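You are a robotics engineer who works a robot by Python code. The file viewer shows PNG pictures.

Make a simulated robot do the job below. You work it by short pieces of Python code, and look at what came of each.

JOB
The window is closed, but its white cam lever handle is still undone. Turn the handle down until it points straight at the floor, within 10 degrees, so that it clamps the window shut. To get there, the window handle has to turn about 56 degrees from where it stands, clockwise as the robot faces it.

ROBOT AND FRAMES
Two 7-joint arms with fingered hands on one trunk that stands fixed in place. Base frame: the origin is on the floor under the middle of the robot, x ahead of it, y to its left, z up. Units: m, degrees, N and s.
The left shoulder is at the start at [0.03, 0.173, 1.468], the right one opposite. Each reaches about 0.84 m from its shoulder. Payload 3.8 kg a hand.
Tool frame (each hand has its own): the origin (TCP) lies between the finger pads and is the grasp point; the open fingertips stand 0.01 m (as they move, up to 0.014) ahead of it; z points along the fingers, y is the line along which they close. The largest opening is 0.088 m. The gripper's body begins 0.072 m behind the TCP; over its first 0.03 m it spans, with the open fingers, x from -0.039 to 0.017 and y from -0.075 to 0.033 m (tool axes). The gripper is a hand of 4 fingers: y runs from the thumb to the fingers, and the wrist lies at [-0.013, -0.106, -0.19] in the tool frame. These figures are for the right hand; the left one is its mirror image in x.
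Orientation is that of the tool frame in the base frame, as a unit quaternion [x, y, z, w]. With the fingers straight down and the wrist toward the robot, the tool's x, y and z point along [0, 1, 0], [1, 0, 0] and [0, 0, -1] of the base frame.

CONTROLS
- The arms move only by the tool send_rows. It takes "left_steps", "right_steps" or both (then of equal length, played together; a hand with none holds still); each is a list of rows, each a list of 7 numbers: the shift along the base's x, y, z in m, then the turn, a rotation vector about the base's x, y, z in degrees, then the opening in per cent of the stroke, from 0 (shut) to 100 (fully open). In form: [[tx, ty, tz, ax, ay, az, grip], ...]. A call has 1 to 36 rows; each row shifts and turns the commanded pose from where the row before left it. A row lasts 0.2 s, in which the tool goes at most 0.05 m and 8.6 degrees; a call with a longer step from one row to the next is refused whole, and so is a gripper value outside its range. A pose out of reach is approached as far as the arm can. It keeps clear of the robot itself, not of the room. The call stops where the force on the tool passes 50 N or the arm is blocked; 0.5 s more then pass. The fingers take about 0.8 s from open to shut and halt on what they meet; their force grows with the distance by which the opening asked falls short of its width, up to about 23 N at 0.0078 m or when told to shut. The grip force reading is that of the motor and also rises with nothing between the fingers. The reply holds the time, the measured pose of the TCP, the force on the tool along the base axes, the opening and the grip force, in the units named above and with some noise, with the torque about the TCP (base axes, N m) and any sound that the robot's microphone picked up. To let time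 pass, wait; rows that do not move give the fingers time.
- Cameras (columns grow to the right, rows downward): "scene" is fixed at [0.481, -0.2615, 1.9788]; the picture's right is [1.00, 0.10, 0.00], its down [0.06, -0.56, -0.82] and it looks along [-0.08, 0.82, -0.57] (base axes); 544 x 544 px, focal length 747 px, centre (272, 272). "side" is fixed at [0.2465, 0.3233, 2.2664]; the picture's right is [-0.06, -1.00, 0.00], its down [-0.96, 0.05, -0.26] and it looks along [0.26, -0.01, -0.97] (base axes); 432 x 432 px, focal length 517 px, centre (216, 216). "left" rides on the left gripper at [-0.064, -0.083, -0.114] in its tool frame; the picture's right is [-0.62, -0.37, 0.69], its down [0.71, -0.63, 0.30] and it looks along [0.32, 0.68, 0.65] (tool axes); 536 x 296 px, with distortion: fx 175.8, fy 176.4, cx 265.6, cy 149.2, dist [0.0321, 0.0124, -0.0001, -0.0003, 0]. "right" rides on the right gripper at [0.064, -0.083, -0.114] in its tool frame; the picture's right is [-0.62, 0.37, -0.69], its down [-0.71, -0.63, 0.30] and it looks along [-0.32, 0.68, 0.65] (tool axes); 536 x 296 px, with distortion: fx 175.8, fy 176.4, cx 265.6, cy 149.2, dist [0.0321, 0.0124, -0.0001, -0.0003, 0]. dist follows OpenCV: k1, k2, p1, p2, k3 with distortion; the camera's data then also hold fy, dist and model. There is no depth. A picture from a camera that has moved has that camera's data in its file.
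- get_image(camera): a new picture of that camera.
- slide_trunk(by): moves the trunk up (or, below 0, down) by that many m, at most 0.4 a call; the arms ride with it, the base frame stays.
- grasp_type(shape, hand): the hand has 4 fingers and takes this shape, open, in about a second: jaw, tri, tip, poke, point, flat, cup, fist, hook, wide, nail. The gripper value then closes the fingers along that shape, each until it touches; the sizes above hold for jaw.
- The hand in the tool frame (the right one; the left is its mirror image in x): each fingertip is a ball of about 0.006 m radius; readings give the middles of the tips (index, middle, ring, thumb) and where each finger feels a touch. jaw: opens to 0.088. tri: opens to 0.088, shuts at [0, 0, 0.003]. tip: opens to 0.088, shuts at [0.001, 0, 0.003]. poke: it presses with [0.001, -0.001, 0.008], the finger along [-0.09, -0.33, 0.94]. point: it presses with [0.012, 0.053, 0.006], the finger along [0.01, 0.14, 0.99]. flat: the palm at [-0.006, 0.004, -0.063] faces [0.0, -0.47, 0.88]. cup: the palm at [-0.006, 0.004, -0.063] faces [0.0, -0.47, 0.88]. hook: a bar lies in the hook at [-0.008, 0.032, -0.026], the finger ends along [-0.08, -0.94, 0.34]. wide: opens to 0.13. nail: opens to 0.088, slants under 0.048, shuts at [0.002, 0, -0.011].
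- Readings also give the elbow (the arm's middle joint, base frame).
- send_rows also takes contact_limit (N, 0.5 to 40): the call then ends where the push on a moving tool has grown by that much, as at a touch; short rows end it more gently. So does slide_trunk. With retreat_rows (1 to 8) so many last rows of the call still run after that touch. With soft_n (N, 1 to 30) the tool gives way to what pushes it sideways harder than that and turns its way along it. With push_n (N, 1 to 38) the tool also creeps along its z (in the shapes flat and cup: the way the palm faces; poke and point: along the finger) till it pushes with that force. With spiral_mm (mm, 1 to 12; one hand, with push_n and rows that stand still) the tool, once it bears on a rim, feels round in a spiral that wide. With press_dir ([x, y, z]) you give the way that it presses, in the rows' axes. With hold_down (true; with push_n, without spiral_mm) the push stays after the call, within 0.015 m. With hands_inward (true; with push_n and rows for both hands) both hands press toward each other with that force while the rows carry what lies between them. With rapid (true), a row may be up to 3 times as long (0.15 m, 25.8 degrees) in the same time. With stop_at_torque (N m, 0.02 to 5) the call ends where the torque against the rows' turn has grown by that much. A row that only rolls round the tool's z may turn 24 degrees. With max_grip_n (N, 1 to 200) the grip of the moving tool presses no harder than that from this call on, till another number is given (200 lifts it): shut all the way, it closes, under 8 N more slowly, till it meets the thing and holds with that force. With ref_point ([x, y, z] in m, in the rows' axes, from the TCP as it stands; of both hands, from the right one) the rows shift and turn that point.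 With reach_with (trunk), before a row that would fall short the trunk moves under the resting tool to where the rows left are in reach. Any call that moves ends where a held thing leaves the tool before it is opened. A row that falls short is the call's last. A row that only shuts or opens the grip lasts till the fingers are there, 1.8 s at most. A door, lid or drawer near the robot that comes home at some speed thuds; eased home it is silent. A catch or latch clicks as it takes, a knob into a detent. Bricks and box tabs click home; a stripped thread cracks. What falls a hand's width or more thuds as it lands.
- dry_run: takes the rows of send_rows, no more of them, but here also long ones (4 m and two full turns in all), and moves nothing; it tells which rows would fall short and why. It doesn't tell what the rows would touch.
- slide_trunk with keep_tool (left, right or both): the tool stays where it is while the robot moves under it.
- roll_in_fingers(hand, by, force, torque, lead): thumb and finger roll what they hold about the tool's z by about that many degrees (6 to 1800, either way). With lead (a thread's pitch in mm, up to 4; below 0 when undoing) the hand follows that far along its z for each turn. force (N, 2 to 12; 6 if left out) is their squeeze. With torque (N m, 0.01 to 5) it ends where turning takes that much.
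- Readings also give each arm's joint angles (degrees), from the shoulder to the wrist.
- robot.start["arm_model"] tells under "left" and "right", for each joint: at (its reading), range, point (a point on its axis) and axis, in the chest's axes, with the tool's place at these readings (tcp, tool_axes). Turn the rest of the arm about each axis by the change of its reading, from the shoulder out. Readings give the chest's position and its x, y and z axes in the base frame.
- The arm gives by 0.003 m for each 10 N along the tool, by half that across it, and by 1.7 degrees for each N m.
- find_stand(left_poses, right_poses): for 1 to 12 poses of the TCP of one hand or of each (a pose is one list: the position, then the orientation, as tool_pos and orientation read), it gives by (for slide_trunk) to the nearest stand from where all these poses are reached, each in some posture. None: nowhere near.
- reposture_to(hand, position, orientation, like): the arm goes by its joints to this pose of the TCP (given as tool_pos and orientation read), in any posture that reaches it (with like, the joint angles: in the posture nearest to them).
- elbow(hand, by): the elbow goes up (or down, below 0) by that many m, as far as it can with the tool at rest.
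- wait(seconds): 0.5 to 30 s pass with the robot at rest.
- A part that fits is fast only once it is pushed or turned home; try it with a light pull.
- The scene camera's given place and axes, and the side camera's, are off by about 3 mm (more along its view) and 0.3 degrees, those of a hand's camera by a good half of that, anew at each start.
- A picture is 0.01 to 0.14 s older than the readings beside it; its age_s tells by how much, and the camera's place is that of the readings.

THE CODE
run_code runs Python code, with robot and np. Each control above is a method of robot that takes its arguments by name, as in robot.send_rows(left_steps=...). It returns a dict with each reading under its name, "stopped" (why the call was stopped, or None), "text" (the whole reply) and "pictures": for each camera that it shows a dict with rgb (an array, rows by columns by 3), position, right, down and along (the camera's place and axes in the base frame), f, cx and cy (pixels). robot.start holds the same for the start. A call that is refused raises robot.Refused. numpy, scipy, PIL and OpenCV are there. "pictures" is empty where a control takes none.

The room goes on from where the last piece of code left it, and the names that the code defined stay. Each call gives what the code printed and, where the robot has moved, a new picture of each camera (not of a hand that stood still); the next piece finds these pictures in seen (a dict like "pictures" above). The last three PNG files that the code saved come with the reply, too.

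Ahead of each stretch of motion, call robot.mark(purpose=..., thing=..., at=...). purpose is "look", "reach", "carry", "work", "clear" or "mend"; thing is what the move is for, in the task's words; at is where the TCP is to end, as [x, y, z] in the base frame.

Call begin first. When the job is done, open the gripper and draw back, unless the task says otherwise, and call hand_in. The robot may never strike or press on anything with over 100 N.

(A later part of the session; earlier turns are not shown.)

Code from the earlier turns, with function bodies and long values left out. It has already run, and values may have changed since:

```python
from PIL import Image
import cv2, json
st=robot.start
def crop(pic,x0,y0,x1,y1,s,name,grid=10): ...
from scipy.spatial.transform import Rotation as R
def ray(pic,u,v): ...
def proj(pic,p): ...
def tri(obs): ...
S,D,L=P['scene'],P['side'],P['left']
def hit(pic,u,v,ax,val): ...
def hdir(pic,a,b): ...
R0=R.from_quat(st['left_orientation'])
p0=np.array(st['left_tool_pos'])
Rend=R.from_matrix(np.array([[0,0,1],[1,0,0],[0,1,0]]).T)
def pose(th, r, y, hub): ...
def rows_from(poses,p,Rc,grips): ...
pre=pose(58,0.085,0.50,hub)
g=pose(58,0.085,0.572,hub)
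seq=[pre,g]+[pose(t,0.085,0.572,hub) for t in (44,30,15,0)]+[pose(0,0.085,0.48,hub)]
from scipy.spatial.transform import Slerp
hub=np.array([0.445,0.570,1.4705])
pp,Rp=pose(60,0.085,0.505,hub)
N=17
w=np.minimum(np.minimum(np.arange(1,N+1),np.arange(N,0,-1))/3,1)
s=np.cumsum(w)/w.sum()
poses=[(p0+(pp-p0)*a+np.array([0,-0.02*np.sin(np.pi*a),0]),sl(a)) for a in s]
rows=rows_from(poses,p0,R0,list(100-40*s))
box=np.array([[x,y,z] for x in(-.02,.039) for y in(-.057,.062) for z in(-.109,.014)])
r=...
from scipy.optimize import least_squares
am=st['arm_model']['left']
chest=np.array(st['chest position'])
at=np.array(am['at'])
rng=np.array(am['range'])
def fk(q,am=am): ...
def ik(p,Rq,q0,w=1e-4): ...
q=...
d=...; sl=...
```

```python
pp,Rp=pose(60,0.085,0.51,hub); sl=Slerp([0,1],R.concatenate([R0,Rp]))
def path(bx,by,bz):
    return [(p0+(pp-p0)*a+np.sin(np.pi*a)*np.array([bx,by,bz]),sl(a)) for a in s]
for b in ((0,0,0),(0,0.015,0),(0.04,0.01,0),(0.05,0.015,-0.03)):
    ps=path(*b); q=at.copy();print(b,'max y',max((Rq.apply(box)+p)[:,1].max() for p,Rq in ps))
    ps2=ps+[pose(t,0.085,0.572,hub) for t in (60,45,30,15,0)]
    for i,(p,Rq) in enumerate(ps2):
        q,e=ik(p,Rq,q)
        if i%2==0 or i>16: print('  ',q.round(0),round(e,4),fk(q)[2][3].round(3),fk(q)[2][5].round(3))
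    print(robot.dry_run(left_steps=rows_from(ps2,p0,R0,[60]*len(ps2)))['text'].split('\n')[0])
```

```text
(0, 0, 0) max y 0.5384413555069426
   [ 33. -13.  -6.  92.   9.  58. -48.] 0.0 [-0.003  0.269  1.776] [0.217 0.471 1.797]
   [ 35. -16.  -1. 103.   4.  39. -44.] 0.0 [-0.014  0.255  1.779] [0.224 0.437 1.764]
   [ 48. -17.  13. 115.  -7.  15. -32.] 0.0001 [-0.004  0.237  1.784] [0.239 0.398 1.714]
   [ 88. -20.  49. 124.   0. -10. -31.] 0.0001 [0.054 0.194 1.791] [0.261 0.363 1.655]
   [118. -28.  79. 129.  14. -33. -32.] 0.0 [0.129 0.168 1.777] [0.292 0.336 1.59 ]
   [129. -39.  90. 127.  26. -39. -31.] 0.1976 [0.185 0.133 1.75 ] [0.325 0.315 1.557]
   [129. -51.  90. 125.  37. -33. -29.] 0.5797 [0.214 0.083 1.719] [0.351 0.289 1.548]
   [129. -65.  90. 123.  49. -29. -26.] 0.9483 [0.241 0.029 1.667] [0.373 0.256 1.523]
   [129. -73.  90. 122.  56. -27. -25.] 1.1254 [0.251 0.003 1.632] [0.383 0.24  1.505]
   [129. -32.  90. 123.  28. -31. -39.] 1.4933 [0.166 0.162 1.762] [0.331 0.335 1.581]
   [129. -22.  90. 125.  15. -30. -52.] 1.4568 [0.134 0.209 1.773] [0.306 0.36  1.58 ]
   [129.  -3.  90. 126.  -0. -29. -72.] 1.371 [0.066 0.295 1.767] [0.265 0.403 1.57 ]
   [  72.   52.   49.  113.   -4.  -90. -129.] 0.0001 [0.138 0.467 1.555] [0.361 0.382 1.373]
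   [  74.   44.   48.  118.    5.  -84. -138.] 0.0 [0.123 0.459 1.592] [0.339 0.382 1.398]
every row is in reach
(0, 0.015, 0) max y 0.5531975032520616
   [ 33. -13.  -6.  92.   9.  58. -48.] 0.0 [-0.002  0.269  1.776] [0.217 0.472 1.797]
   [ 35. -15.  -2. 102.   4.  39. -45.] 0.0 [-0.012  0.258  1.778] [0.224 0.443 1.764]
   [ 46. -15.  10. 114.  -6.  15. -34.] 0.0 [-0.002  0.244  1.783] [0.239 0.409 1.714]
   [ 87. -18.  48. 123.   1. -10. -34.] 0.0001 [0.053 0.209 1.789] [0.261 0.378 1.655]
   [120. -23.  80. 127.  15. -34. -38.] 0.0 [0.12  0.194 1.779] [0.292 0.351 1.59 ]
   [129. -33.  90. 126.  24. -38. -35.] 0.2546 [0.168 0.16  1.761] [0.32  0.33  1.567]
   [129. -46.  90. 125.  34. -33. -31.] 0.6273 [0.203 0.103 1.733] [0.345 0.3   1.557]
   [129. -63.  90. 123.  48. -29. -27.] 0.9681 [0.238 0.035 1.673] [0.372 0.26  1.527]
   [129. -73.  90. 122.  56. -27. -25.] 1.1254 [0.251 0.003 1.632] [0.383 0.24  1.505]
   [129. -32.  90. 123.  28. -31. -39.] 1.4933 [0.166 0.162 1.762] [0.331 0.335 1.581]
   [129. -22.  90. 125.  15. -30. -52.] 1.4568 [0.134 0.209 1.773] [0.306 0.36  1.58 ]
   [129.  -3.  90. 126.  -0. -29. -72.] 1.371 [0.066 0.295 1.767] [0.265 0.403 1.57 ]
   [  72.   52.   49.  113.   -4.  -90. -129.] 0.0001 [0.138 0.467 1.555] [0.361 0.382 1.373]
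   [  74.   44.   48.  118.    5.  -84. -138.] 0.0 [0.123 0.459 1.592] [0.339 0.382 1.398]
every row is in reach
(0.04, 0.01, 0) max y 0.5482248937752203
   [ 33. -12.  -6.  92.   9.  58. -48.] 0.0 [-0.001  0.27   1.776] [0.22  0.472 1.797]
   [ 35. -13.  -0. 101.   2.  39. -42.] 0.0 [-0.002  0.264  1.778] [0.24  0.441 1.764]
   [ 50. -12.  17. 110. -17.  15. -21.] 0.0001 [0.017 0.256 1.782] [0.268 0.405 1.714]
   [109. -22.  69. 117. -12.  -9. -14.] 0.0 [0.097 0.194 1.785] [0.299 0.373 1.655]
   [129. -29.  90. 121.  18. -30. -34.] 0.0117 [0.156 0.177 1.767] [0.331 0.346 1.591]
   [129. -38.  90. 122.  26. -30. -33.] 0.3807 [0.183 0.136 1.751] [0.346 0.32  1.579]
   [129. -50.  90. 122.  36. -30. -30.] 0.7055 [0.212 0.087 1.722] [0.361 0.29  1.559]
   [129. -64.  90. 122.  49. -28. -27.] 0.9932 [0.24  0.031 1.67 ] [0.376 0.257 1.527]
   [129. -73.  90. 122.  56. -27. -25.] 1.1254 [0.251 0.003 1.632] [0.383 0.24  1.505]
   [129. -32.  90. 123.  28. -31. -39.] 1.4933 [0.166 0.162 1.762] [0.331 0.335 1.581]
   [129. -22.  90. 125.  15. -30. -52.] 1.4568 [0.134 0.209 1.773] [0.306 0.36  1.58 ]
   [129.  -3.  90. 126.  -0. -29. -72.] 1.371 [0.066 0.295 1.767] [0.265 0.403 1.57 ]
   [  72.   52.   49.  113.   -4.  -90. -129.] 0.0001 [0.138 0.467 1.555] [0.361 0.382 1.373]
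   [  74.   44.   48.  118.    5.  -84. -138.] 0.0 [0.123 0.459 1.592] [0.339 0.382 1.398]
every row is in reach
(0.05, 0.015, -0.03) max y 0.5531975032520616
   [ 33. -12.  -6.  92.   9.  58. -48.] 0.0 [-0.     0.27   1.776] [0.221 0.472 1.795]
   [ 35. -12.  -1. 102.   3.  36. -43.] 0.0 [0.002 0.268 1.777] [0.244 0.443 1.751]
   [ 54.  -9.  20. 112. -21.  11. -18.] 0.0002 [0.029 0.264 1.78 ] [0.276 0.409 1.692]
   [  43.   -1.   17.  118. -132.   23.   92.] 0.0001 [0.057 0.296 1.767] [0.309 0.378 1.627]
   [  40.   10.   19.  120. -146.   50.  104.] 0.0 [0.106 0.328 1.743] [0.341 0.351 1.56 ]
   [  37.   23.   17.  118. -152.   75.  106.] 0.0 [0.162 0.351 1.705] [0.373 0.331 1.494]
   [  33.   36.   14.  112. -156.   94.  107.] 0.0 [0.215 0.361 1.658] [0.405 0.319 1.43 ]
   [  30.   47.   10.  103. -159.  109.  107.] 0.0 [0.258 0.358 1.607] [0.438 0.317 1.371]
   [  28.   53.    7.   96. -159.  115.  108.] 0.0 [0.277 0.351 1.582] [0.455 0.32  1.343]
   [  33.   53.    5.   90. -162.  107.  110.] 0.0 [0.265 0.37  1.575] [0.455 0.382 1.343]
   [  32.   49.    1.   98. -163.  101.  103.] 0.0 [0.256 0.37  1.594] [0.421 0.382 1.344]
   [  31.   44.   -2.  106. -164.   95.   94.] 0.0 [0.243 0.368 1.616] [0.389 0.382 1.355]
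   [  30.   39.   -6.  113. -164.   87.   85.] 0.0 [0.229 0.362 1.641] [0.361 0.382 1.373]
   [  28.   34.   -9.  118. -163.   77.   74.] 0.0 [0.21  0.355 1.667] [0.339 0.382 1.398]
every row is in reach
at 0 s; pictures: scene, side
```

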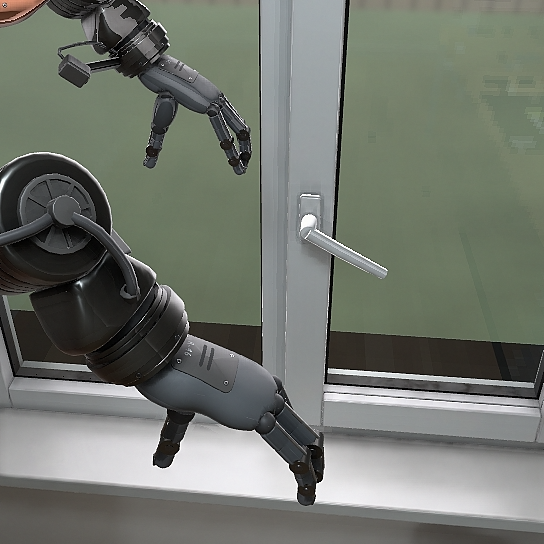

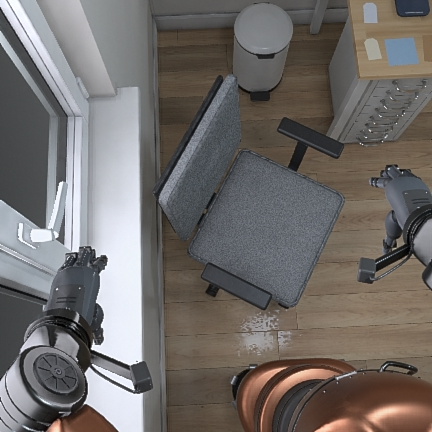

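```python
def pose2(th,r,y,a,hub=hub):
    Ry=R.from_rotvec([0,-th,0],degrees=True)
    return np.array([hub[0],y,hub[2]])+Ry.apply([0,0,-r]), Ry*R.from_rotvec([-a,0,0],degrees=True)*Rend
def ik_el(p,Rq,q0,ez):
    f=lambda q:np.r_[(fk(q)[0]-p)*10,(fk(q)[1]*Rq.inv()).as_rotvec(),(fk(q)[2][3][2]-ez)*3,(q-q0)*1e-5]
    r=least_squares(f,q0); return r.x,np.linalg.norm(r.fun[:7])
for a in (0,15,22):
    print('lean',a,pose2(60,.085,.57,a)[1].as_matrix()[:,2])
    for th,y in((60,0.51),(60,0.572),(30,0.572),(0,0.572)):
        for ez in (1.65,1.57):
            q,e=ik_el(*pose2(th,.085,y,a),np.array([50,45,30,110,0,-80,-100.]),ez)
            print('  ',th,y,q.round(0),round(e,3),fk(q)[2][3].round(3))
for a in (15,20):
  pg,Rp=pose2(60,0.085,0.572,a); pp=pg-0.065*Rp.apply([0,0,1]); sl=Slerp([0,1],R.concatenate([R0,Rp]))
  for b in ((0,0,0),(0,-0.02,0),(0,0.01,0),(0.02,0.005,0)):
    ps=path(*b)
    ps2=ps+[pose2(t,0.085,0.572,a) for t in (60,45,30,15,0)]
    print(a,b,max((Rq.apply(box)+p)[:,1].max() for p,Rq in ps).round(3),robot.dry_run(left_steps=rows_from(ps2,p0,R0,[60]*len(ps2)))['text'].split('\n')[0])
```

```text
lean 0 [0. 1. 0.]
   60 0.51 [   5.   53.  -24.  100.   43. -102.  -54.] 0.125 [0.303 0.268 1.615]
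   60 0.51 [  34.   54.   16.   96.   14. -117.  -78.] 0.0 [0.266 0.371 1.57 ]
   60 0.572 [ 13.  52. -23.  94.  36. -96. -54.] 0.154 [0.293 0.303 1.607]
   60 0.572 [  36.   53.    9.   90.   15. -108.  -72.] 0.0 [0.259 0.379 1.57 ]
   30 0.572 [ 14.  46. -24. 107.  25. -88. -74.] 0.066 [0.272 0.315 1.631]
   30 0.572 [  57.   50.   32.  106.   -1.  -98. -107.] 0.0 [0.188 0.438 1.57 ]
   0 0.572 [  48.   34.   15.  118.   13.  -80. -117.] 0.0 [0.177 0.398 1.65 ]
   0 0.572 [  78.   49.   55.  118.    3.  -84. -144.] 0.0 [0.11  0.471 1.57 ]
lean 15 [ 0.2241  0.9659 -0.1294]
   60 0.51 [  5.  47. -26. 108.  32. -97. -44.] 0.04 [0.285 0.278 1.639]
   60 0.51 [  52.   51.   35.  107.   -2. -108.  -80.] 0.0 [0.212 0.422 1.57 ]
   60 0.572 [ 14.  46. -24. 102.  25. -91. -43.] 0.069 [0.273 0.313 1.63 ]
   60 0.572 [ 56.  50.  33. 100.  -4. -99. -76.] 0.0 [0.196 0.433 1.57 ]
   30 0.572 [ 37.  36.   3. 112.  12. -81. -80.] 0.0 [0.205 0.377 1.65 ]
   30 0.572 [  73.   49.   51.  112.   -2.  -84. -109.] 0.0 [0.131 0.465 1.57 ]
   0 0.572 [  69.   33.   43.  118.   20.  -67. -126.] 0.0 [0.121 0.426 1.65 ]
   0 0.572 [  86.   50.   70.  118.   16.  -74. -147.] 0.0 [0.08  0.478 1.57 ]
lean 22 [ 0.3244  0.9272 -0.1873]
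   60 0.51 [  6.  45. -26. 111.  26. -95. -39.] 0.005 [0.275 0.285 1.648]
   60 0.51 [  59.   50.   41.  111.   -7. -102.  -80.] 0.0 [0.187 0.439 1.57 ]
   60 0.572 [ 15.  44. -25. 104.  19. -89. -38.] 0.036 [0.263 0.32  1.64 ]
   60 0.572 [ 63.  49.  40. 104.  -9. -93. -75.] 0.0 [0.169 0.449 1.57 ]
   30 0.572 [ 52.  34.  20. 114.   7. -75. -83.] 0.0 [0.168 0.404 1.65 ]
   30 0.572 [  79.   49.   59.  114.   -1.  -76. -109.] 0.0 [0.108 0.472 1.57 ]
   0 0.572 [  76.   33.   52.  117.   26.  -61. -129.] 0.0 [0.103 0.432 1.65 ]
   0 0.572 [  89.   50.   75.  117.   23.  -69. -149.] 0.0 [0.068 0.48  1.57 ]
15 (0, 0, 0) 0.54 every row is in reach
15 (0, -0.02, 0) 0.533 every row is in reach
15 (0, 0.01, 0) 0.549 every row is in reach
15 (0.02, 0.005, 0) 0.544 every row is in reach
20 (0, 0, 0) 0.542 every row is in reach
20 (0, -0.02, 0) 0.537 every row is in reach
20 (0, 0.01, 0) 0.55 every row is in reach
20 (0.02, 0.005, 0) 0.546 every row is in reach
at 0 s; pictures: scene, side
```

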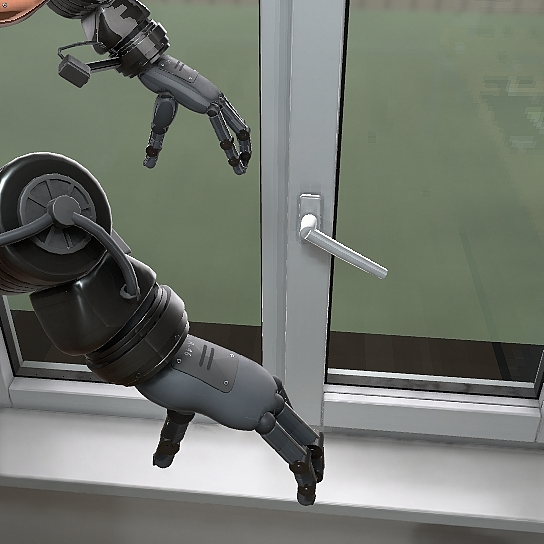

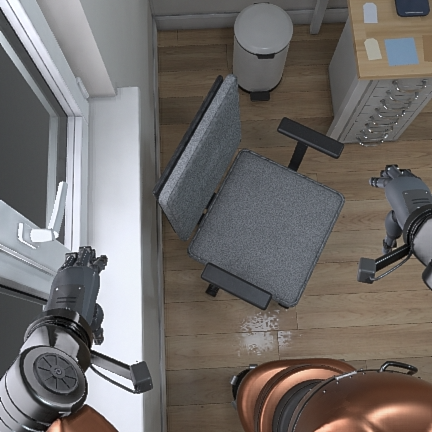

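```python
A=15
pg,Rp=pose2(60,0.085,0.572,A); pp=pg-0.065*Rp.apply([0,0,1]); sl=Slerp([0,1],R.concatenate([R0,Rp]))
N=15
w=np.minimum(np.minimum(np.arange(1,N+1),np.arange(N,0,-1))/3,1); s=np.cumsum(w)/w.sum(); s[-1]=1
ps=path(0.02,0.005,0)
rows=rows_from(ps,p0,R0,list(100-40*s))
print(np.linalg.norm(np.array(rows)[:,3:6],axis=1).max())
d=robot.dry_run(left_steps=rows);print(d['text'])
if 'every row is in reach' in d['text']:
    robot.mark(purpose='reach',thing='window handle',at=[float(x) for x in pp])
    r=robot.send_rows(left_steps=rows);print(r['text'])
    print(pp,Rp.as_quat())
```

```text
7.161588511127057
left hand would fall short: row 10, 11, 12, 13, 14, 15 (row 10: joint 1 at its end (1 is at the shoulder); short by 0.02 m and 7.0 degrees; another posture of the arm reaches the last pose; with reach_with the robot looks for a place from which the rows are in reach)
left fingertips at the last pose, as now bent (base frame): [[0.533, 0.509, 1.477], [0.522, 0.514, 1.484], [0.51, 0.515, 1.491], [0.479, 0.51, 1.394]]
at 0 s; pictures: scene, side
```

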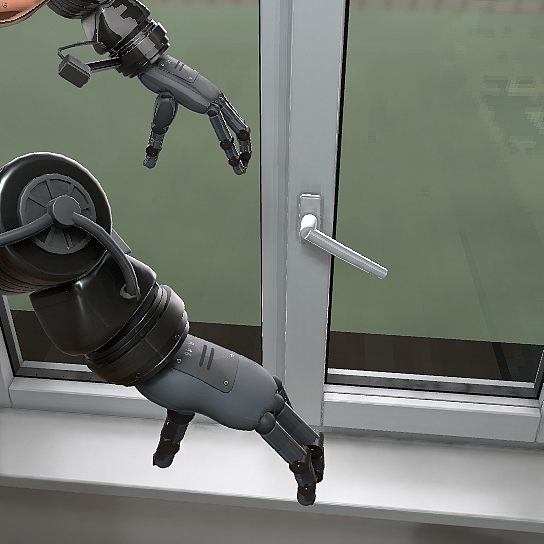

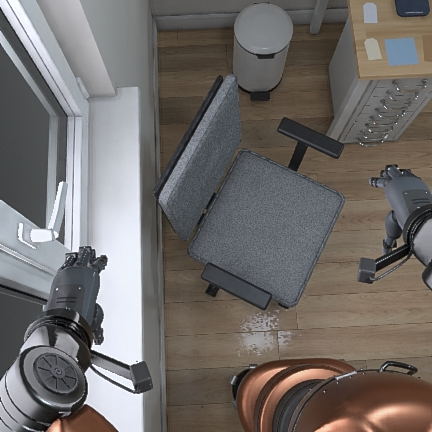

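```python
for N in (15,17,20):
    w=np.minimum(np.minimum(np.arange(1,N+1),np.arange(N,0,-1))/3,1); s=np.cumsum(w)/w.sum(); s[-1]=1
    for b in ((0,0,0),(0,0.015,0),(0.02,0.005,0),(0.05,0.01,0),(0.05,0.015,-0.03),(0,0.01,-0.05),(-0.04,0.01,-0.03)):
        ps=path(*b)
        t1=robot.dry_run(left_steps=rows_from(ps,p0,R0,[60]*len(ps)))['text'].split('\n')[0][:50]
        ps2=ps+[pose2(t,0.085,0.572,A) for t in (60,45,30,15,0)]
        t2=robot.dry_run(left_steps=rows_from(ps2,p0,R0,[60]*len(ps2)))['text'].split('\n')[0][:50]
        print(N,b,t1,'|',t2)
for ez in (1.62,1.59,1.55):
    qg,e=ik_el(pp,Rp,np.array([50,45,30,110,0,-80,-100.]),ez);print(ez,qg.round(0),e)
    for a in np.linspace(0,1,9):
        p,Rq,pts=fk(at+(qg-at)*a);print('  ',p.round(3),(Rq.apply(box)+p)[:,1].max().round(3),pts[3].round(3),pts[5].round(3))
```

```text
15 (0, 0, 0) every row is in reach | every row is in reach
15 (0, 0.015, 0) every row is in reach | every row is in reach
15 (0.02, 0.005, 0) every row is in reach | every row is in reach
15 (0.05, 0.01, 0) every row is in reach | every row is in reach
15 (0.05, 0.015, -0.03) every row is in reach | every row is in reach
15 (0, 0.01, -0.05) every row is in reach | every row is in reach
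15 (-0.04, 0.01, -0.03) every row is in reach | every row is in reach
17 (0, 0, 0) every row is in reach | every row is in reach
17 (0, 0.015, 0) every row is in reach | every row is in reach
17 (0.02, 0.005, 0) every row is in reach | every row is in reach
17 (0.05, 0.01, 0) every row is in reach | every row is in reach
17 (0.05, 0.015, -0.03) every row is in reach | every row is in reach
17 (0, 0.01, -0.05) every row is in reach | every row is in reach
17 (-0.04, 0.01, -0.03) every row is in reach | every row is in reach
20 (0, 0, 0) every row is in reach | every row is in reach
20 (0, 0.015, 0) every row is in reach | every row is in reach
20 (0.02, 0.005, 0) every row is in reach | every row is in reach
20 (0.05, 0.01, 0) every row is in reach | every row is in reach
20 (0.05, 0.015, -0.03) every row is in reach | every row is in reach
20 (0, 0.01, -0.05) every row is in reach | every row is in reach
20 (-0.04, 0.01, -0.03) every row is in reach | every row is in reach
1.62 [  36.   43.   13.  111.   12. -108.  -65.] 1.6434802029776225e-06
   [0.322 0.466 1.614] 0.505 [0.001 0.272 1.776] [0.216 0.478 1.804]
   [0.396 0.501 1.58 ] 0.545 [0.034 0.291 1.77 ] [0.267 0.479 1.754]
   [0.457 0.529 1.549] 0.575 [0.067 0.309 1.76 ] [0.31  0.474 1.7  ]
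   [0.505 0.548 1.522] 0.595 [0.099 0.326 1.746] [0.345 0.463 1.643]
   [0.537 0.558 1.499] 0.603 [0.13  0.34  1.728] [0.372 0.445 1.585]
   [0.553 0.559 1.479] 0.601 [0.159 0.353 1.706] [0.39  0.423 1.528]
   [0.552 0.551 1.462] 0.588 [0.186 0.364 1.68 ] [0.4   0.395 1.473]
   [0.535 0.534 1.448] 0.566 [0.21  0.372 1.651] [0.403 0.364 1.422]
   [0.504 0.509 1.436] 0.533 [0.232 0.377 1.62 ] [0.398 0.329 1.375]
1.59 [  50.   47.   31.  111.    1. -109.  -77.] 3.9007309453227254e-07
   [0.322 0.466 1.614] 0.505 [0.001 0.272 1.776] [0.216 0.478 1.804]
   [0.398 0.502 1.576] 0.543 [0.037 0.292 1.77 ] [0.272 0.477 1.752]
   [0.462 0.527 1.542] 0.569 [0.072 0.312 1.758] [0.318 0.471 1.694]
   [0.513 0.542 1.512] 0.584 [0.103 0.332 1.741] [0.353 0.459 1.634]
   [0.549 0.547 1.489] 0.589 [0.132 0.352 1.719] [0.378 0.442 1.573]
   [0.567 0.544 1.471] 0.584 [0.157 0.371 1.692] [0.394 0.42  1.515]
   [0.566 0.536 1.458] 0.573 [0.178 0.388 1.661] [0.402 0.393 1.461]
   [0.545 0.524 1.447] 0.556 [0.195 0.403 1.627] [0.402 0.362 1.414]
   [0.504 0.509 1.436] 0.533 [0.208 0.416 1.59 ] [0.398 0.329 1.375]
1.55 [  61.   54.   47.  111.  -10. -109.  -89.] 2.6961068425791733e-07
   [0.322 0.466 1.614] 0.505 [0.001 0.272 1.776] [0.216 0.478 1.804]
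   [0.4   0.501 1.569] 0.543 [0.042 0.294 1.769] [0.279 0.476 1.747]
   [0.468 0.523 1.527] 0.569 [0.079 0.317 1.755] [0.328 0.469 1.684]
   [0.524 0.532 1.492] 0.58 [0.111 0.342 1.733] [0.363 0.456 1.618]
   [0.564 0.529 1.466] 0.578 [0.138 0.367 1.705] [0.387 0.438 1.554]
   [0.584 0.521 1.45 ] 0.569 [0.159 0.39  1.672] [0.4   0.414 1.495]
   [0.582 0.513 1.444] 0.557 [0.174 0.412 1.634] [0.404 0.387 1.444]
   [0.555 0.509 1.441] 0.546 [0.182 0.431 1.593] [0.403 0.358 1.404]
   [0.504 0.509 1.436] 0.533 [0.185 0.447 1.55 ] [0.398 0.329 1.375]
at 0 s; pictures: scene, side
```

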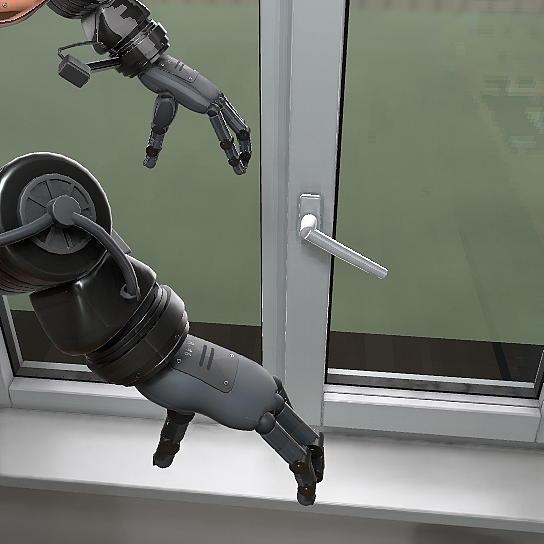

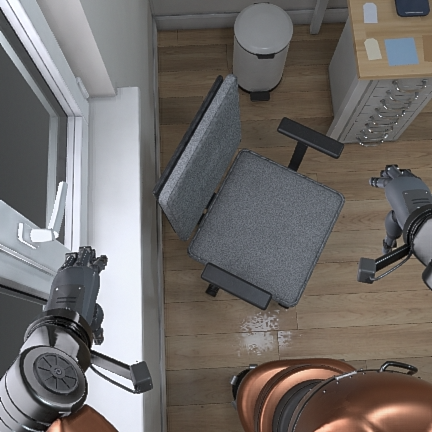

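```python
N=15
w=np.minimum(np.minimum(np.arange(1,N+1),np.arange(N,0,-1))/3,1); s=np.cumsum(w)/w.sum(); s[-1]=1
ps=path(0.02,0.005,0)
rows=rows_from(ps,p0,R0,[60]*N)
d=robot.dry_run(left_steps=rows);print(d['text'])
if 'every row is in reach' in d['text']:
    robot.mark(purpose='reach',thing='window handle',at=[float(x) for x in pp])
    r=robot.send_rows(left_steps=rows);print(r['text'])
    print(pp,Rp.as_quat())
```

```text
every row is in reach
left fingertips at the last pose, as now bent (base frame): [[0.533, 0.509, 1.477], [0.522, 0.514, 1.484], [0.51, 0.515, 1.491], [0.479, 0.51, 1.394]]
time: 3.9
left_tool_pos: [0.5037, 0.5092, 1.4362]
left_orientation: [0.27, 0.702, 0.653, -0.09]
left_contact_force: [-0.9, 0.6, -0.2]
left_ft_torque: [0.02, 0.0, -0.02]
left_opening: 0.0526
left_finger_force: 0.1
left_shape: jaw
left_fingertips: [[-0.0047, 0.0312, 0.0039], [0.009, 0.0323, 0.0035], [0.0232, 0.0333, 0.0001], [-0.0002, -0.0321, 0.0033]]
left_joint angles: [62.4, 54.6, 48.5, 111.2, -11.2, -108.3, -90.6]
left_elbow: [0.1787, 0.4505, 1.5454]
right_tool_pos: [0.4219, 0.0827, 1.5794]
right_orientation: [0.707, 0.707, 0.0, 0.0]
right_contact_force: [-0.7, 0.4, 0.4]
right_ft_torque: [-0.01, 0.02, 0.01]
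right_opening: 0.0876
right_finger_force: 0.1
right_shape: jaw
right_fingertips: [[0.0046, 0.0492, 0.0026], [-0.0088, 0.0495, 0.0034], [-0.0232, 0.0494, 0.0005], [0.0, -0.0497, 0.0006]]
right_joint angles: [-50.9, 21.3, -2.0, 92.1, -45.2, 61.7, 62.9]
right_elbow: [0.1244, -0.163, 1.7788]
left joints allow a turn about the tool's z of: [90.0, -140.0]
trunk travel left (down, up): [-0.475, 0.115]
chest position: [0.0005, -0.0, 1.4682]
chest axes: [[1.0, 0.0, -0.0002], [0.0, 1.0, -0.0001], [0.0002, 0.0001, 1.0]]
[0.504  0.5092 1.4364] [ 0.2706  0.7011  0.6533 -0.0923]
at 4 s; pictures: scene, left, side
```

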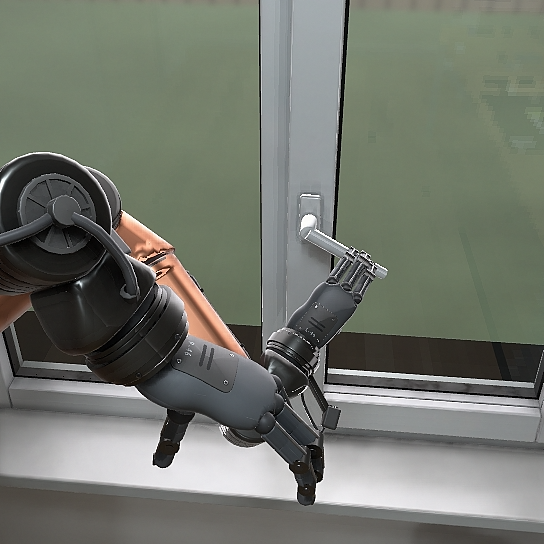

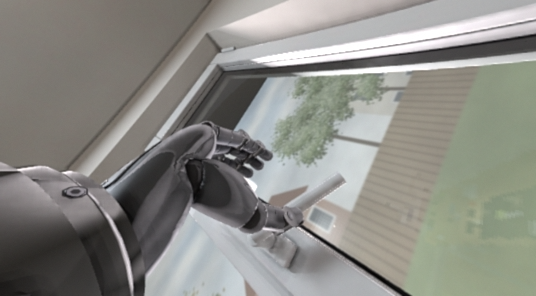

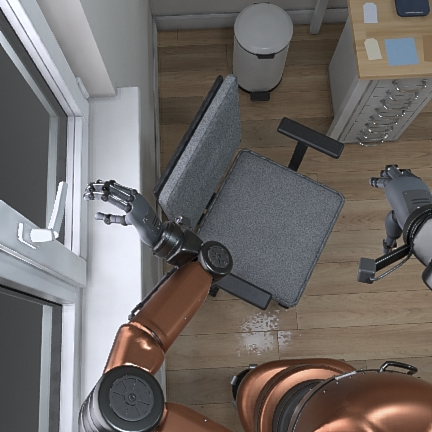

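```python
L2=seen['left']
def overlay(pic,x0,y0,x1,y1,s_,name,ang,extra=[]):
    im=cv2.resize(np.ascontiguousarray(pic['rgb'][y0:y1,x0:x1]),None,fx=s_,fy=s_,interpolation=cv2.INTER_CUBIC)
    d=np.array([np.sin(np.radians(ang)),0,-np.cos(np.radians(ang))])
    pts=[hub+d*k for k in (0,0.03,0.06,0.085,0.12)]+[hub+[0,0.033,0]]+list(extra)
    for p in pts:
        u,v=proj(pic,p);cv2.circle(im,(int((u-x0+.5)*s_),int((v-y0+.5)*s_)),3,(255,0,0),-1)
    for x in range((x0//10+1)*10,x1,10):
        X=int((x-x0+0.5)*s_); cv2.line(im,(X,0),(X,8),(255,0,0),1); cv2.putText(im,str(x),(X-12,20),cv2.FONT_HERSHEY_SIMPLEX,0.35,(255,0,0),1)
    for y in range((y0//10+1)*10,y1,10):
        Y=int((y-y0+0.5)*s_); cv2.line(im,(0,Y),(8,Y),(255,0,0),1); cv2.putText(im,str(y),(10,Y+4),cv2.FONT_HERSHEY_SIMPLEX,0.35,(255,0,0),1)
    Image.fromarray(im).save(name)
overlay(L2,235,160,365,285,8,'a.png',60)
overlay(seen['side'],10,160,150,260,7,'b.png',60)
print(tri([(S,384,274),(D,63,182),(L2,342,178)]))
```

```text
(array([0.5497, 0.5746, 1.4097]), [0.0009, 0.004, 0.0033])
at 4 s; pictures: a.png, b.png
```

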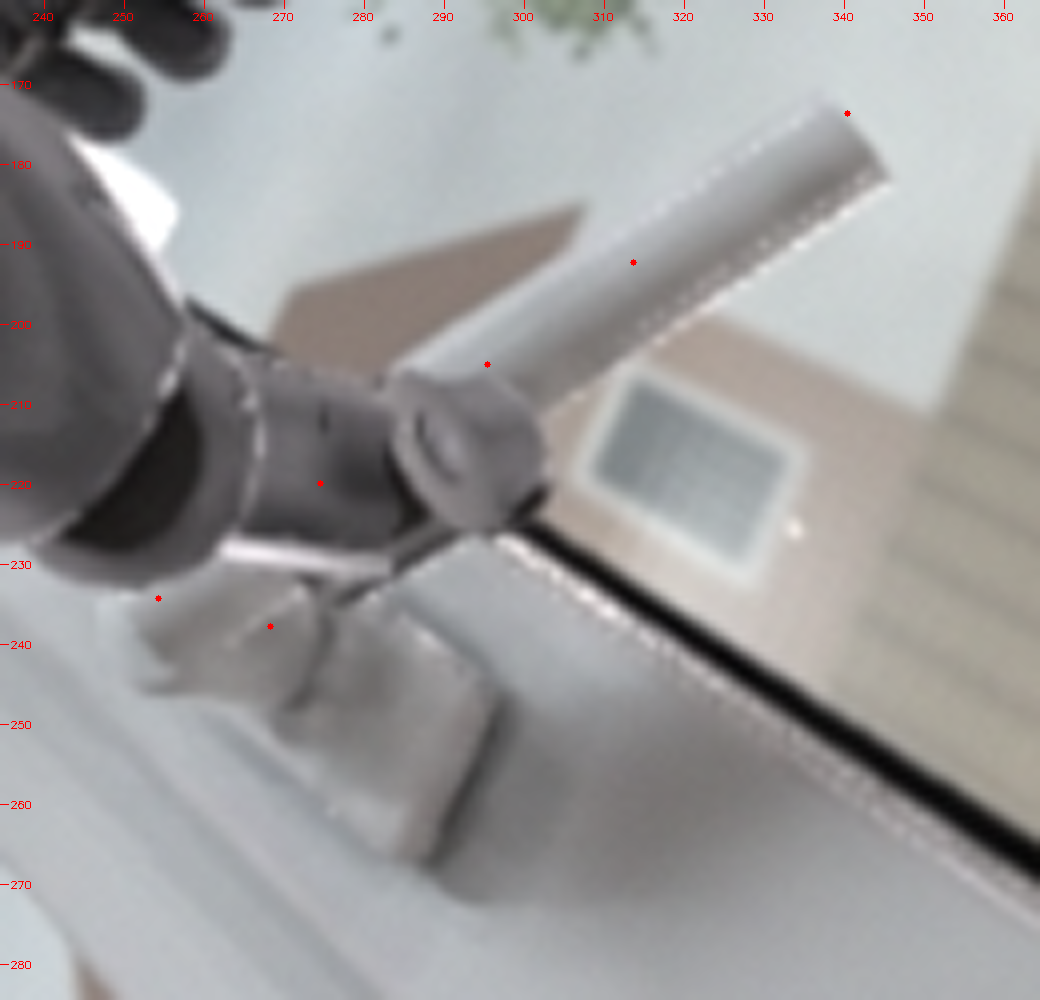

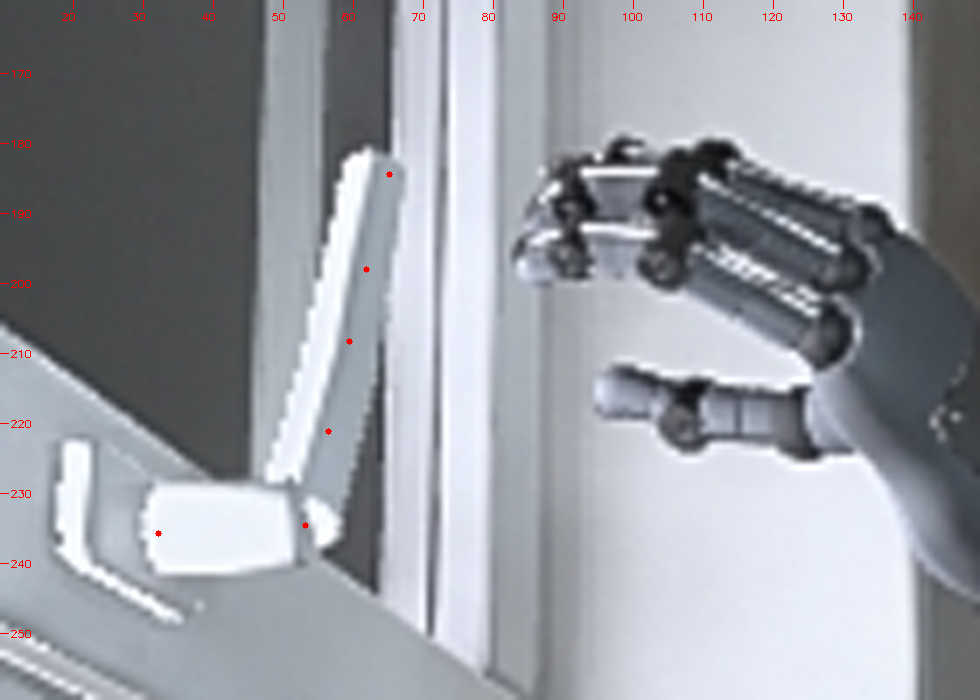

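```python
RG=0.090
pg,Rg=pose2(60,RG,0.574,A)
fr=[0.2,0.5,0.8,0.94,1.0]
ps=[(pp+(pg-pp)*a,Rp) for a in fr]
rows=rows_from(ps,pp,Rp,[60]*5)
chk=rows+rows_from([pose2(t,RG,0.574,A) for t in (45,30,15,0,-4)],pg,Rg,[60]*5)
d=robot.dry_run(left_steps=chk);print(d['text'])
if 'every row is in reach' in d['text']:
    robot.mark(purpose='reach',thing='window handle',at=[float(x) for x in pg])
    r=robot.send_rows(left_steps=rows);print(r['stopped'],r['left_tool_pos'],r['left_contact_force'])
    if r['stopped'] is None and np.linalg.norm(r['left_contact_force'])<4:
        r=robot.send_rows(left_steps=[[0,0,0,0,0,0,0]]);print(r['text'])
```

```text
every row is in reach
left fingertips at the last pose, as now bent (base frame): [[0.47, 0.576, 1.373], [0.471, 0.579, 1.387], [0.473, 0.58, 1.401], [0.406, 0.576, 1.383]]
None [0.5244, 0.5743, 1.4267] [0.7, 0.2, 0.1]
time: 7.3
left_tool_pos: [0.5246, 0.5745, 1.4272]
left_orientation: [0.271, 0.702, 0.653, -0.09]
left_contact_force: [1.8, 1.6, 2.6]
left_mean force: [0.22, 0.03, 0.31]
left_ft_torque: [0.02, 0.01, -0.02]
left_opening: 0.0086
left_finger_force: 17.2
left_shape: jaw
left_fingertips: [[-0.0051, 0.0077, 0.0037], [0.0095, 0.0065, 0.0034], [0.023, 0.0044, 0.0017], [-0.0005, -0.0183, 0.003]]
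left_touch: [[-0.0051, 0.0044, 0.0028], [0.0076, 0.0027, 0.001], [0.022, 0.0025, -0.0024], [-0.0005, -0.0115, 0.0008]]
left_joint angles: [64.2, 56.6, 46.7, 98.9, -13.3, -96.8, -85.9]
left_elbow: [0.1759, 0.4597, 1.5328]
right_tool_pos: [0.422, 0.0828, 1.5793]
right_orientation: [0.707, 0.707, 0.0, 0.0]
right_contact_force: [-0.6, -0.1, -0.1]
right_mean force: [-0.02, 0.12, -0.08]
right_ft_torque: [0.0, 0.03, 0.0]
right_opening: 0.0876
right_finger_force: 0.1
right_shape: jaw
right_fingertips: [[0.0046, 0.0492, 0.0026], [-0.0088, 0.0495, 0.0034], [-0.0232, 0.0494, 0.0005], [0.0, -0.0497, 0.0006]]
right_joint angles: [-50.8, 21.3, -2.0, 92.3, -45.2, 61.5, 63.0]
right_elbow: [0.125, -0.1635, 1.7789]
left joints allow a turn about the tool's z of: [90.0, -330.0]
trunk travel left (down, up): [-0.475, 0.115]
chest position: [0.0003, -0.0006, 1.4685]
chest axes: [[1.0, 0.0, -0.0003], [0.0, 1.0, -0.0002], [0.0003, 0.0002, 1.0]]
at 7 s; pictures: scene, left, side
```

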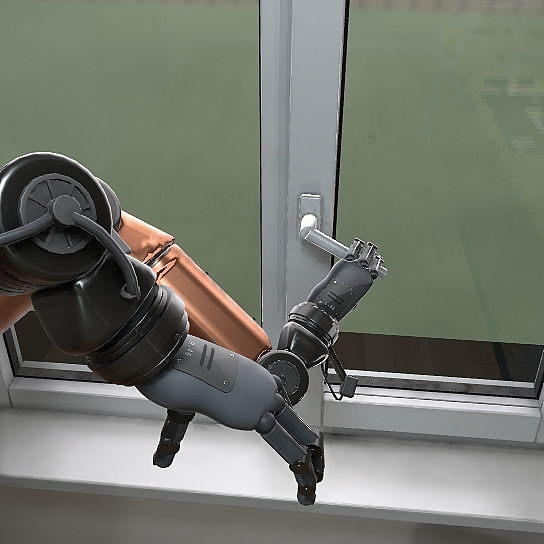

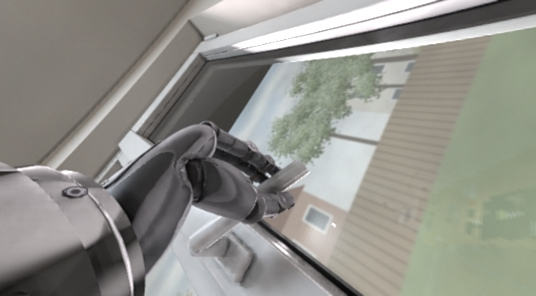

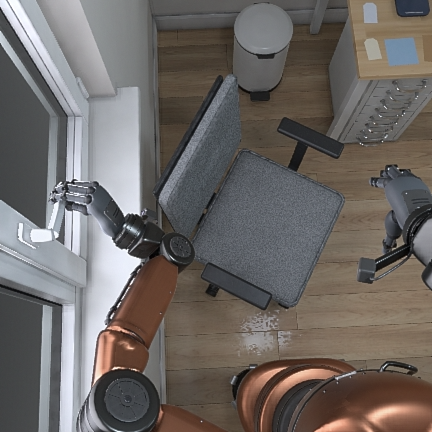

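```python
overlay(seen['left'],180,130,340,290,6,'a.png',58)
overlay(seen['scene'],285,185,405,305,8,'b.png',58)
pc=np.array(r['left_tool_pos']);Rc=R.from_quat(r['left_orientation'])
c=pc+Rc.apply([0,-0.004,0.001]);v=c-hub;print(c,np.degrees(np.arctan2(v[0],-v[2])),np.hypot(v[0],v[2]))
```

```text
[0.5228 0.5755 1.4236] 58.92861869019433 0.0908751071618336
at 7 s; pictures: a.png, b.png
```

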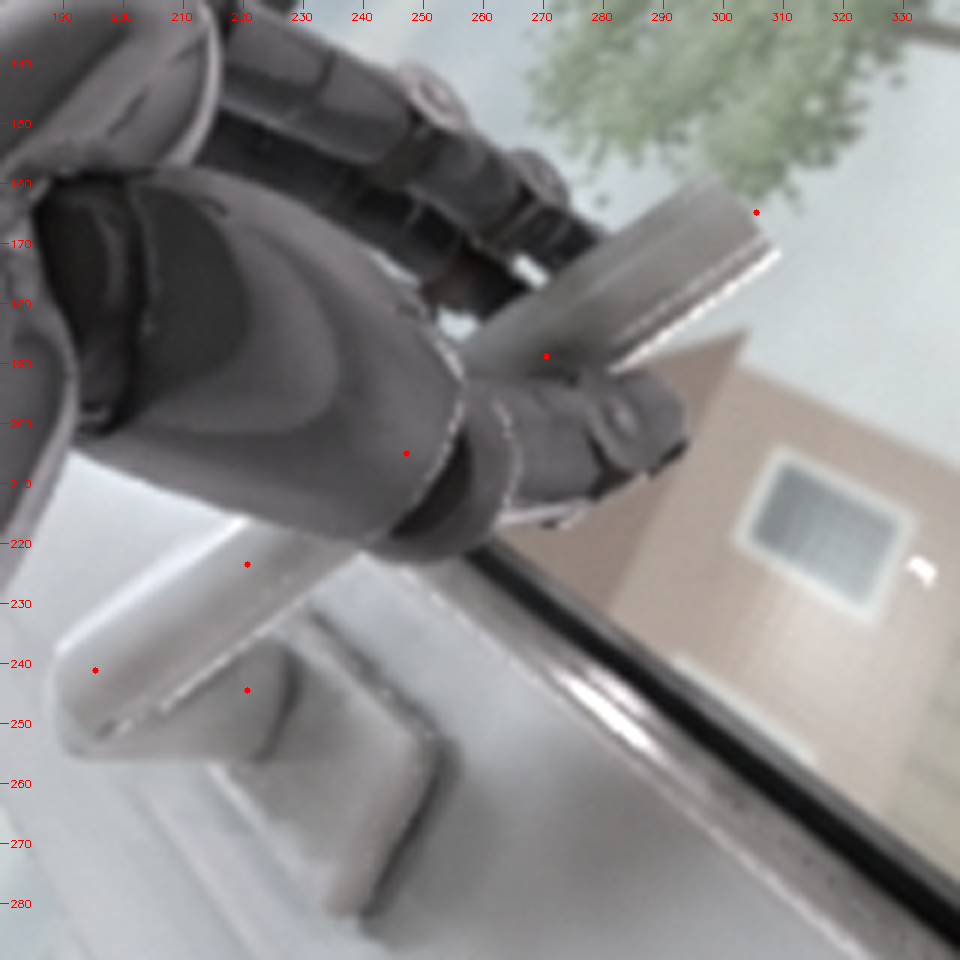

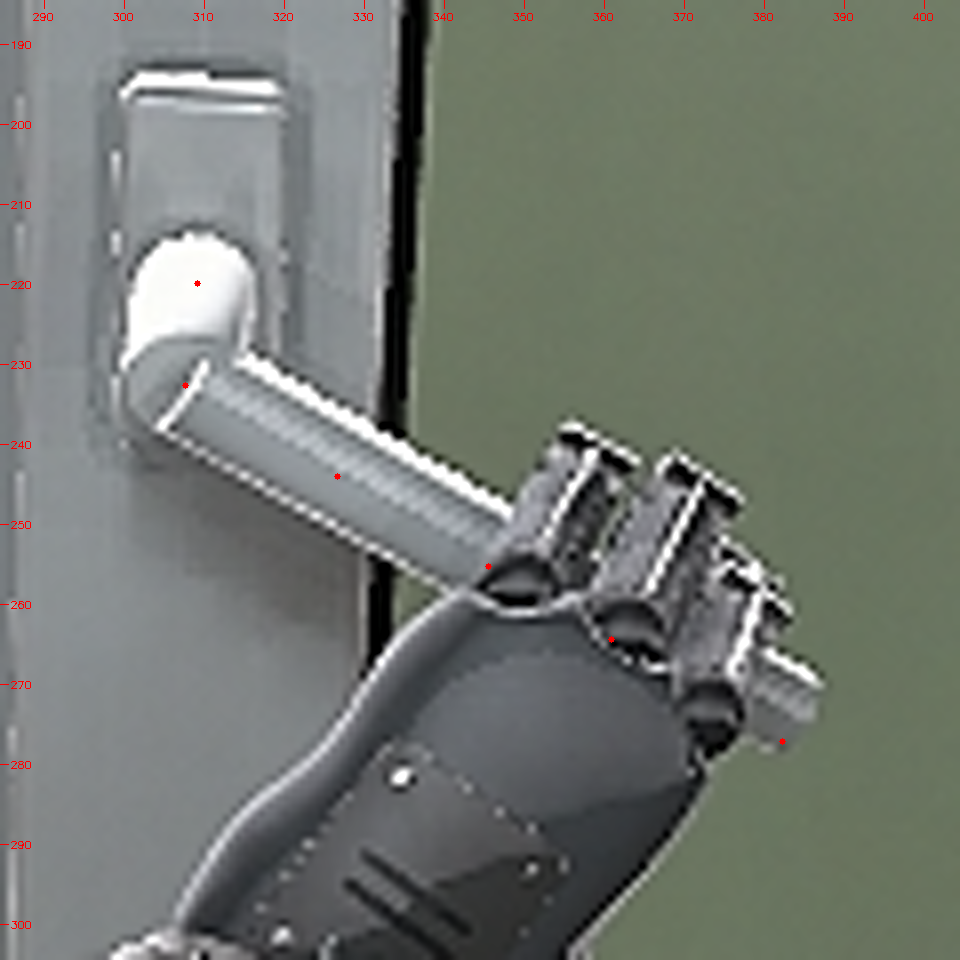

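```python
steps=[2,4]+[5]*9+[4,2.5,1.5]; print(sum(steps))
rows=[[0,0,0,0,float(a),0,0] for a in steps]
ref=[float(x) for x in (np.array([hub[0],pc[1],hub[2]])-pc)]
end=np.array([hub[0],pc[1],hub[2]])+R.from_rotvec([0,sum(steps),0],degrees=True).apply(-np.array(ref))
robot.mark(purpose='work',thing='window handle',at=[float(x) for x in end])
r=robot.send_rows(left_steps=rows,ref_point=ref,contact_limit=32);print(r['text']);print(end)
pn=np.array(r['left_tool_pos']);Rn=R.from_quat(r['left_orientation'])
print('turned',(Rn*Rc.inv()).as_rotvec(degrees=True))
```

```text
59.0
time: 9.1
left_tool_pos: [0.5173, 0.5821, 1.4203]
left_orientation: [0.338, 0.688, 0.62, -0.167]
left_contact_force: [7.7, 6.4, 3.4]
left_ft_torque: [-0.07, -0.09, 0.07]
left_opening: 0.0033
left_finger_force: 23.2
left_shape: jaw
left_fingertips: [[-0.0052, 0.0106, 0.0053], [0.0093, 0.0012, 0.001], [0.0225, -0.0013, -0.0013], [-0.0022, -0.0028, -0.0006]]
left_touch: [[-0.0061, 0.0138, -0.0078], [0.0091, 0.0057, -0.0069], [0.0236, 0.0057, -0.0132], [-0.0028, -0.0027, -0.0054]]
left_joint angles: [66.0, 51.7, 45.8, 103.0, -7.9, -90.0, -93.0]
left_elbow: [0.1622, 0.4564, 1.5591]
right_tool_pos: [0.4225, 0.084, 1.58]
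right_orientation: [0.707, 0.707, -0.001, 0.0]
right_contact_force: [-0.3, 0.0, 0.1]
right_ft_torque: [0.02, 0.01, 0.01]
right_opening: 0.0876
right_finger_force: 0.0
right_shape: jaw
right_fingertips: [[0.0046, 0.0492, 0.0026], [-0.0088, 0.0495, 0.0034], [-0.0232, 0.0494, 0.0005], [0.0, -0.0497, 0.0006]]
right_joint angles: [-50.8, 21.3, -2.0, 92.6, -45.3, 61.3, 63.2]
right_elbow: [0.1224, -0.1607, 1.7794]
left joints allow a turn about the tool's z of: [80.0, -340.0]
trunk travel left (down, up): [-0.477, 0.113]
chest position: [0.0021, 0.002, 1.4703]
chest axes: [[1.0, -0.0001, -0.0012], [0.0001, 1.0, -0.0012], [0.0012, 0.0012, 1.0]]
stopped in row 5 (left hand): the force on the tool changed by as much as was asked; the commanded pose now lies on the row's line, as far along as the tool got
[0.4489 0.5745 1.38  ]
turned [ 0.0933 12.3971  0.2781]
at 9 s; pictures: scene, left, side
```

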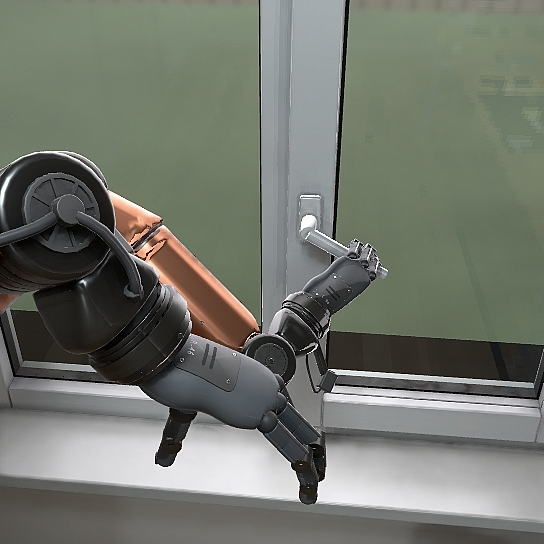

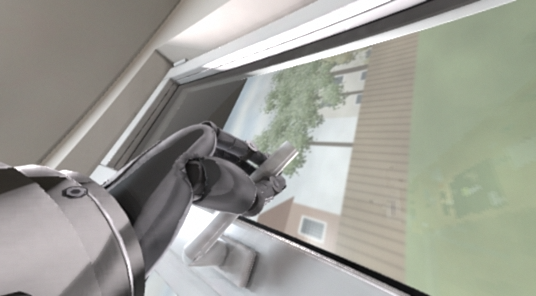

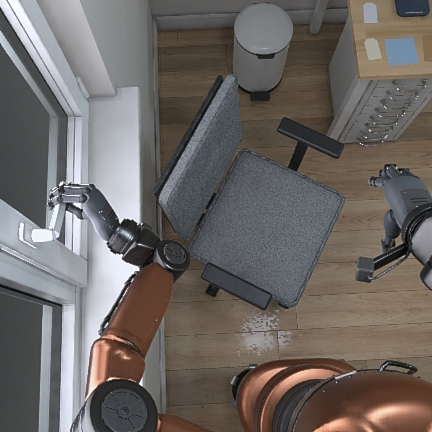

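```python
overlay(seen['left'],170,130,330,290,6,'a.png',58)
overlay(seen['scene'],285,185,405,305,8,'b.png',58)
overlay(seen['side'],0,160,120,270,8,'c.png',58)
print(seen['left']['position'],seen['scene']['position'],seen['side']['position'])
```

```text
[0.4853 0.4553 1.3362] [ 0.481  -0.2615  1.9788] [0.2465 0.3233 2.2664]
at 9 s; pictures: a.png, b.png, c.png
```

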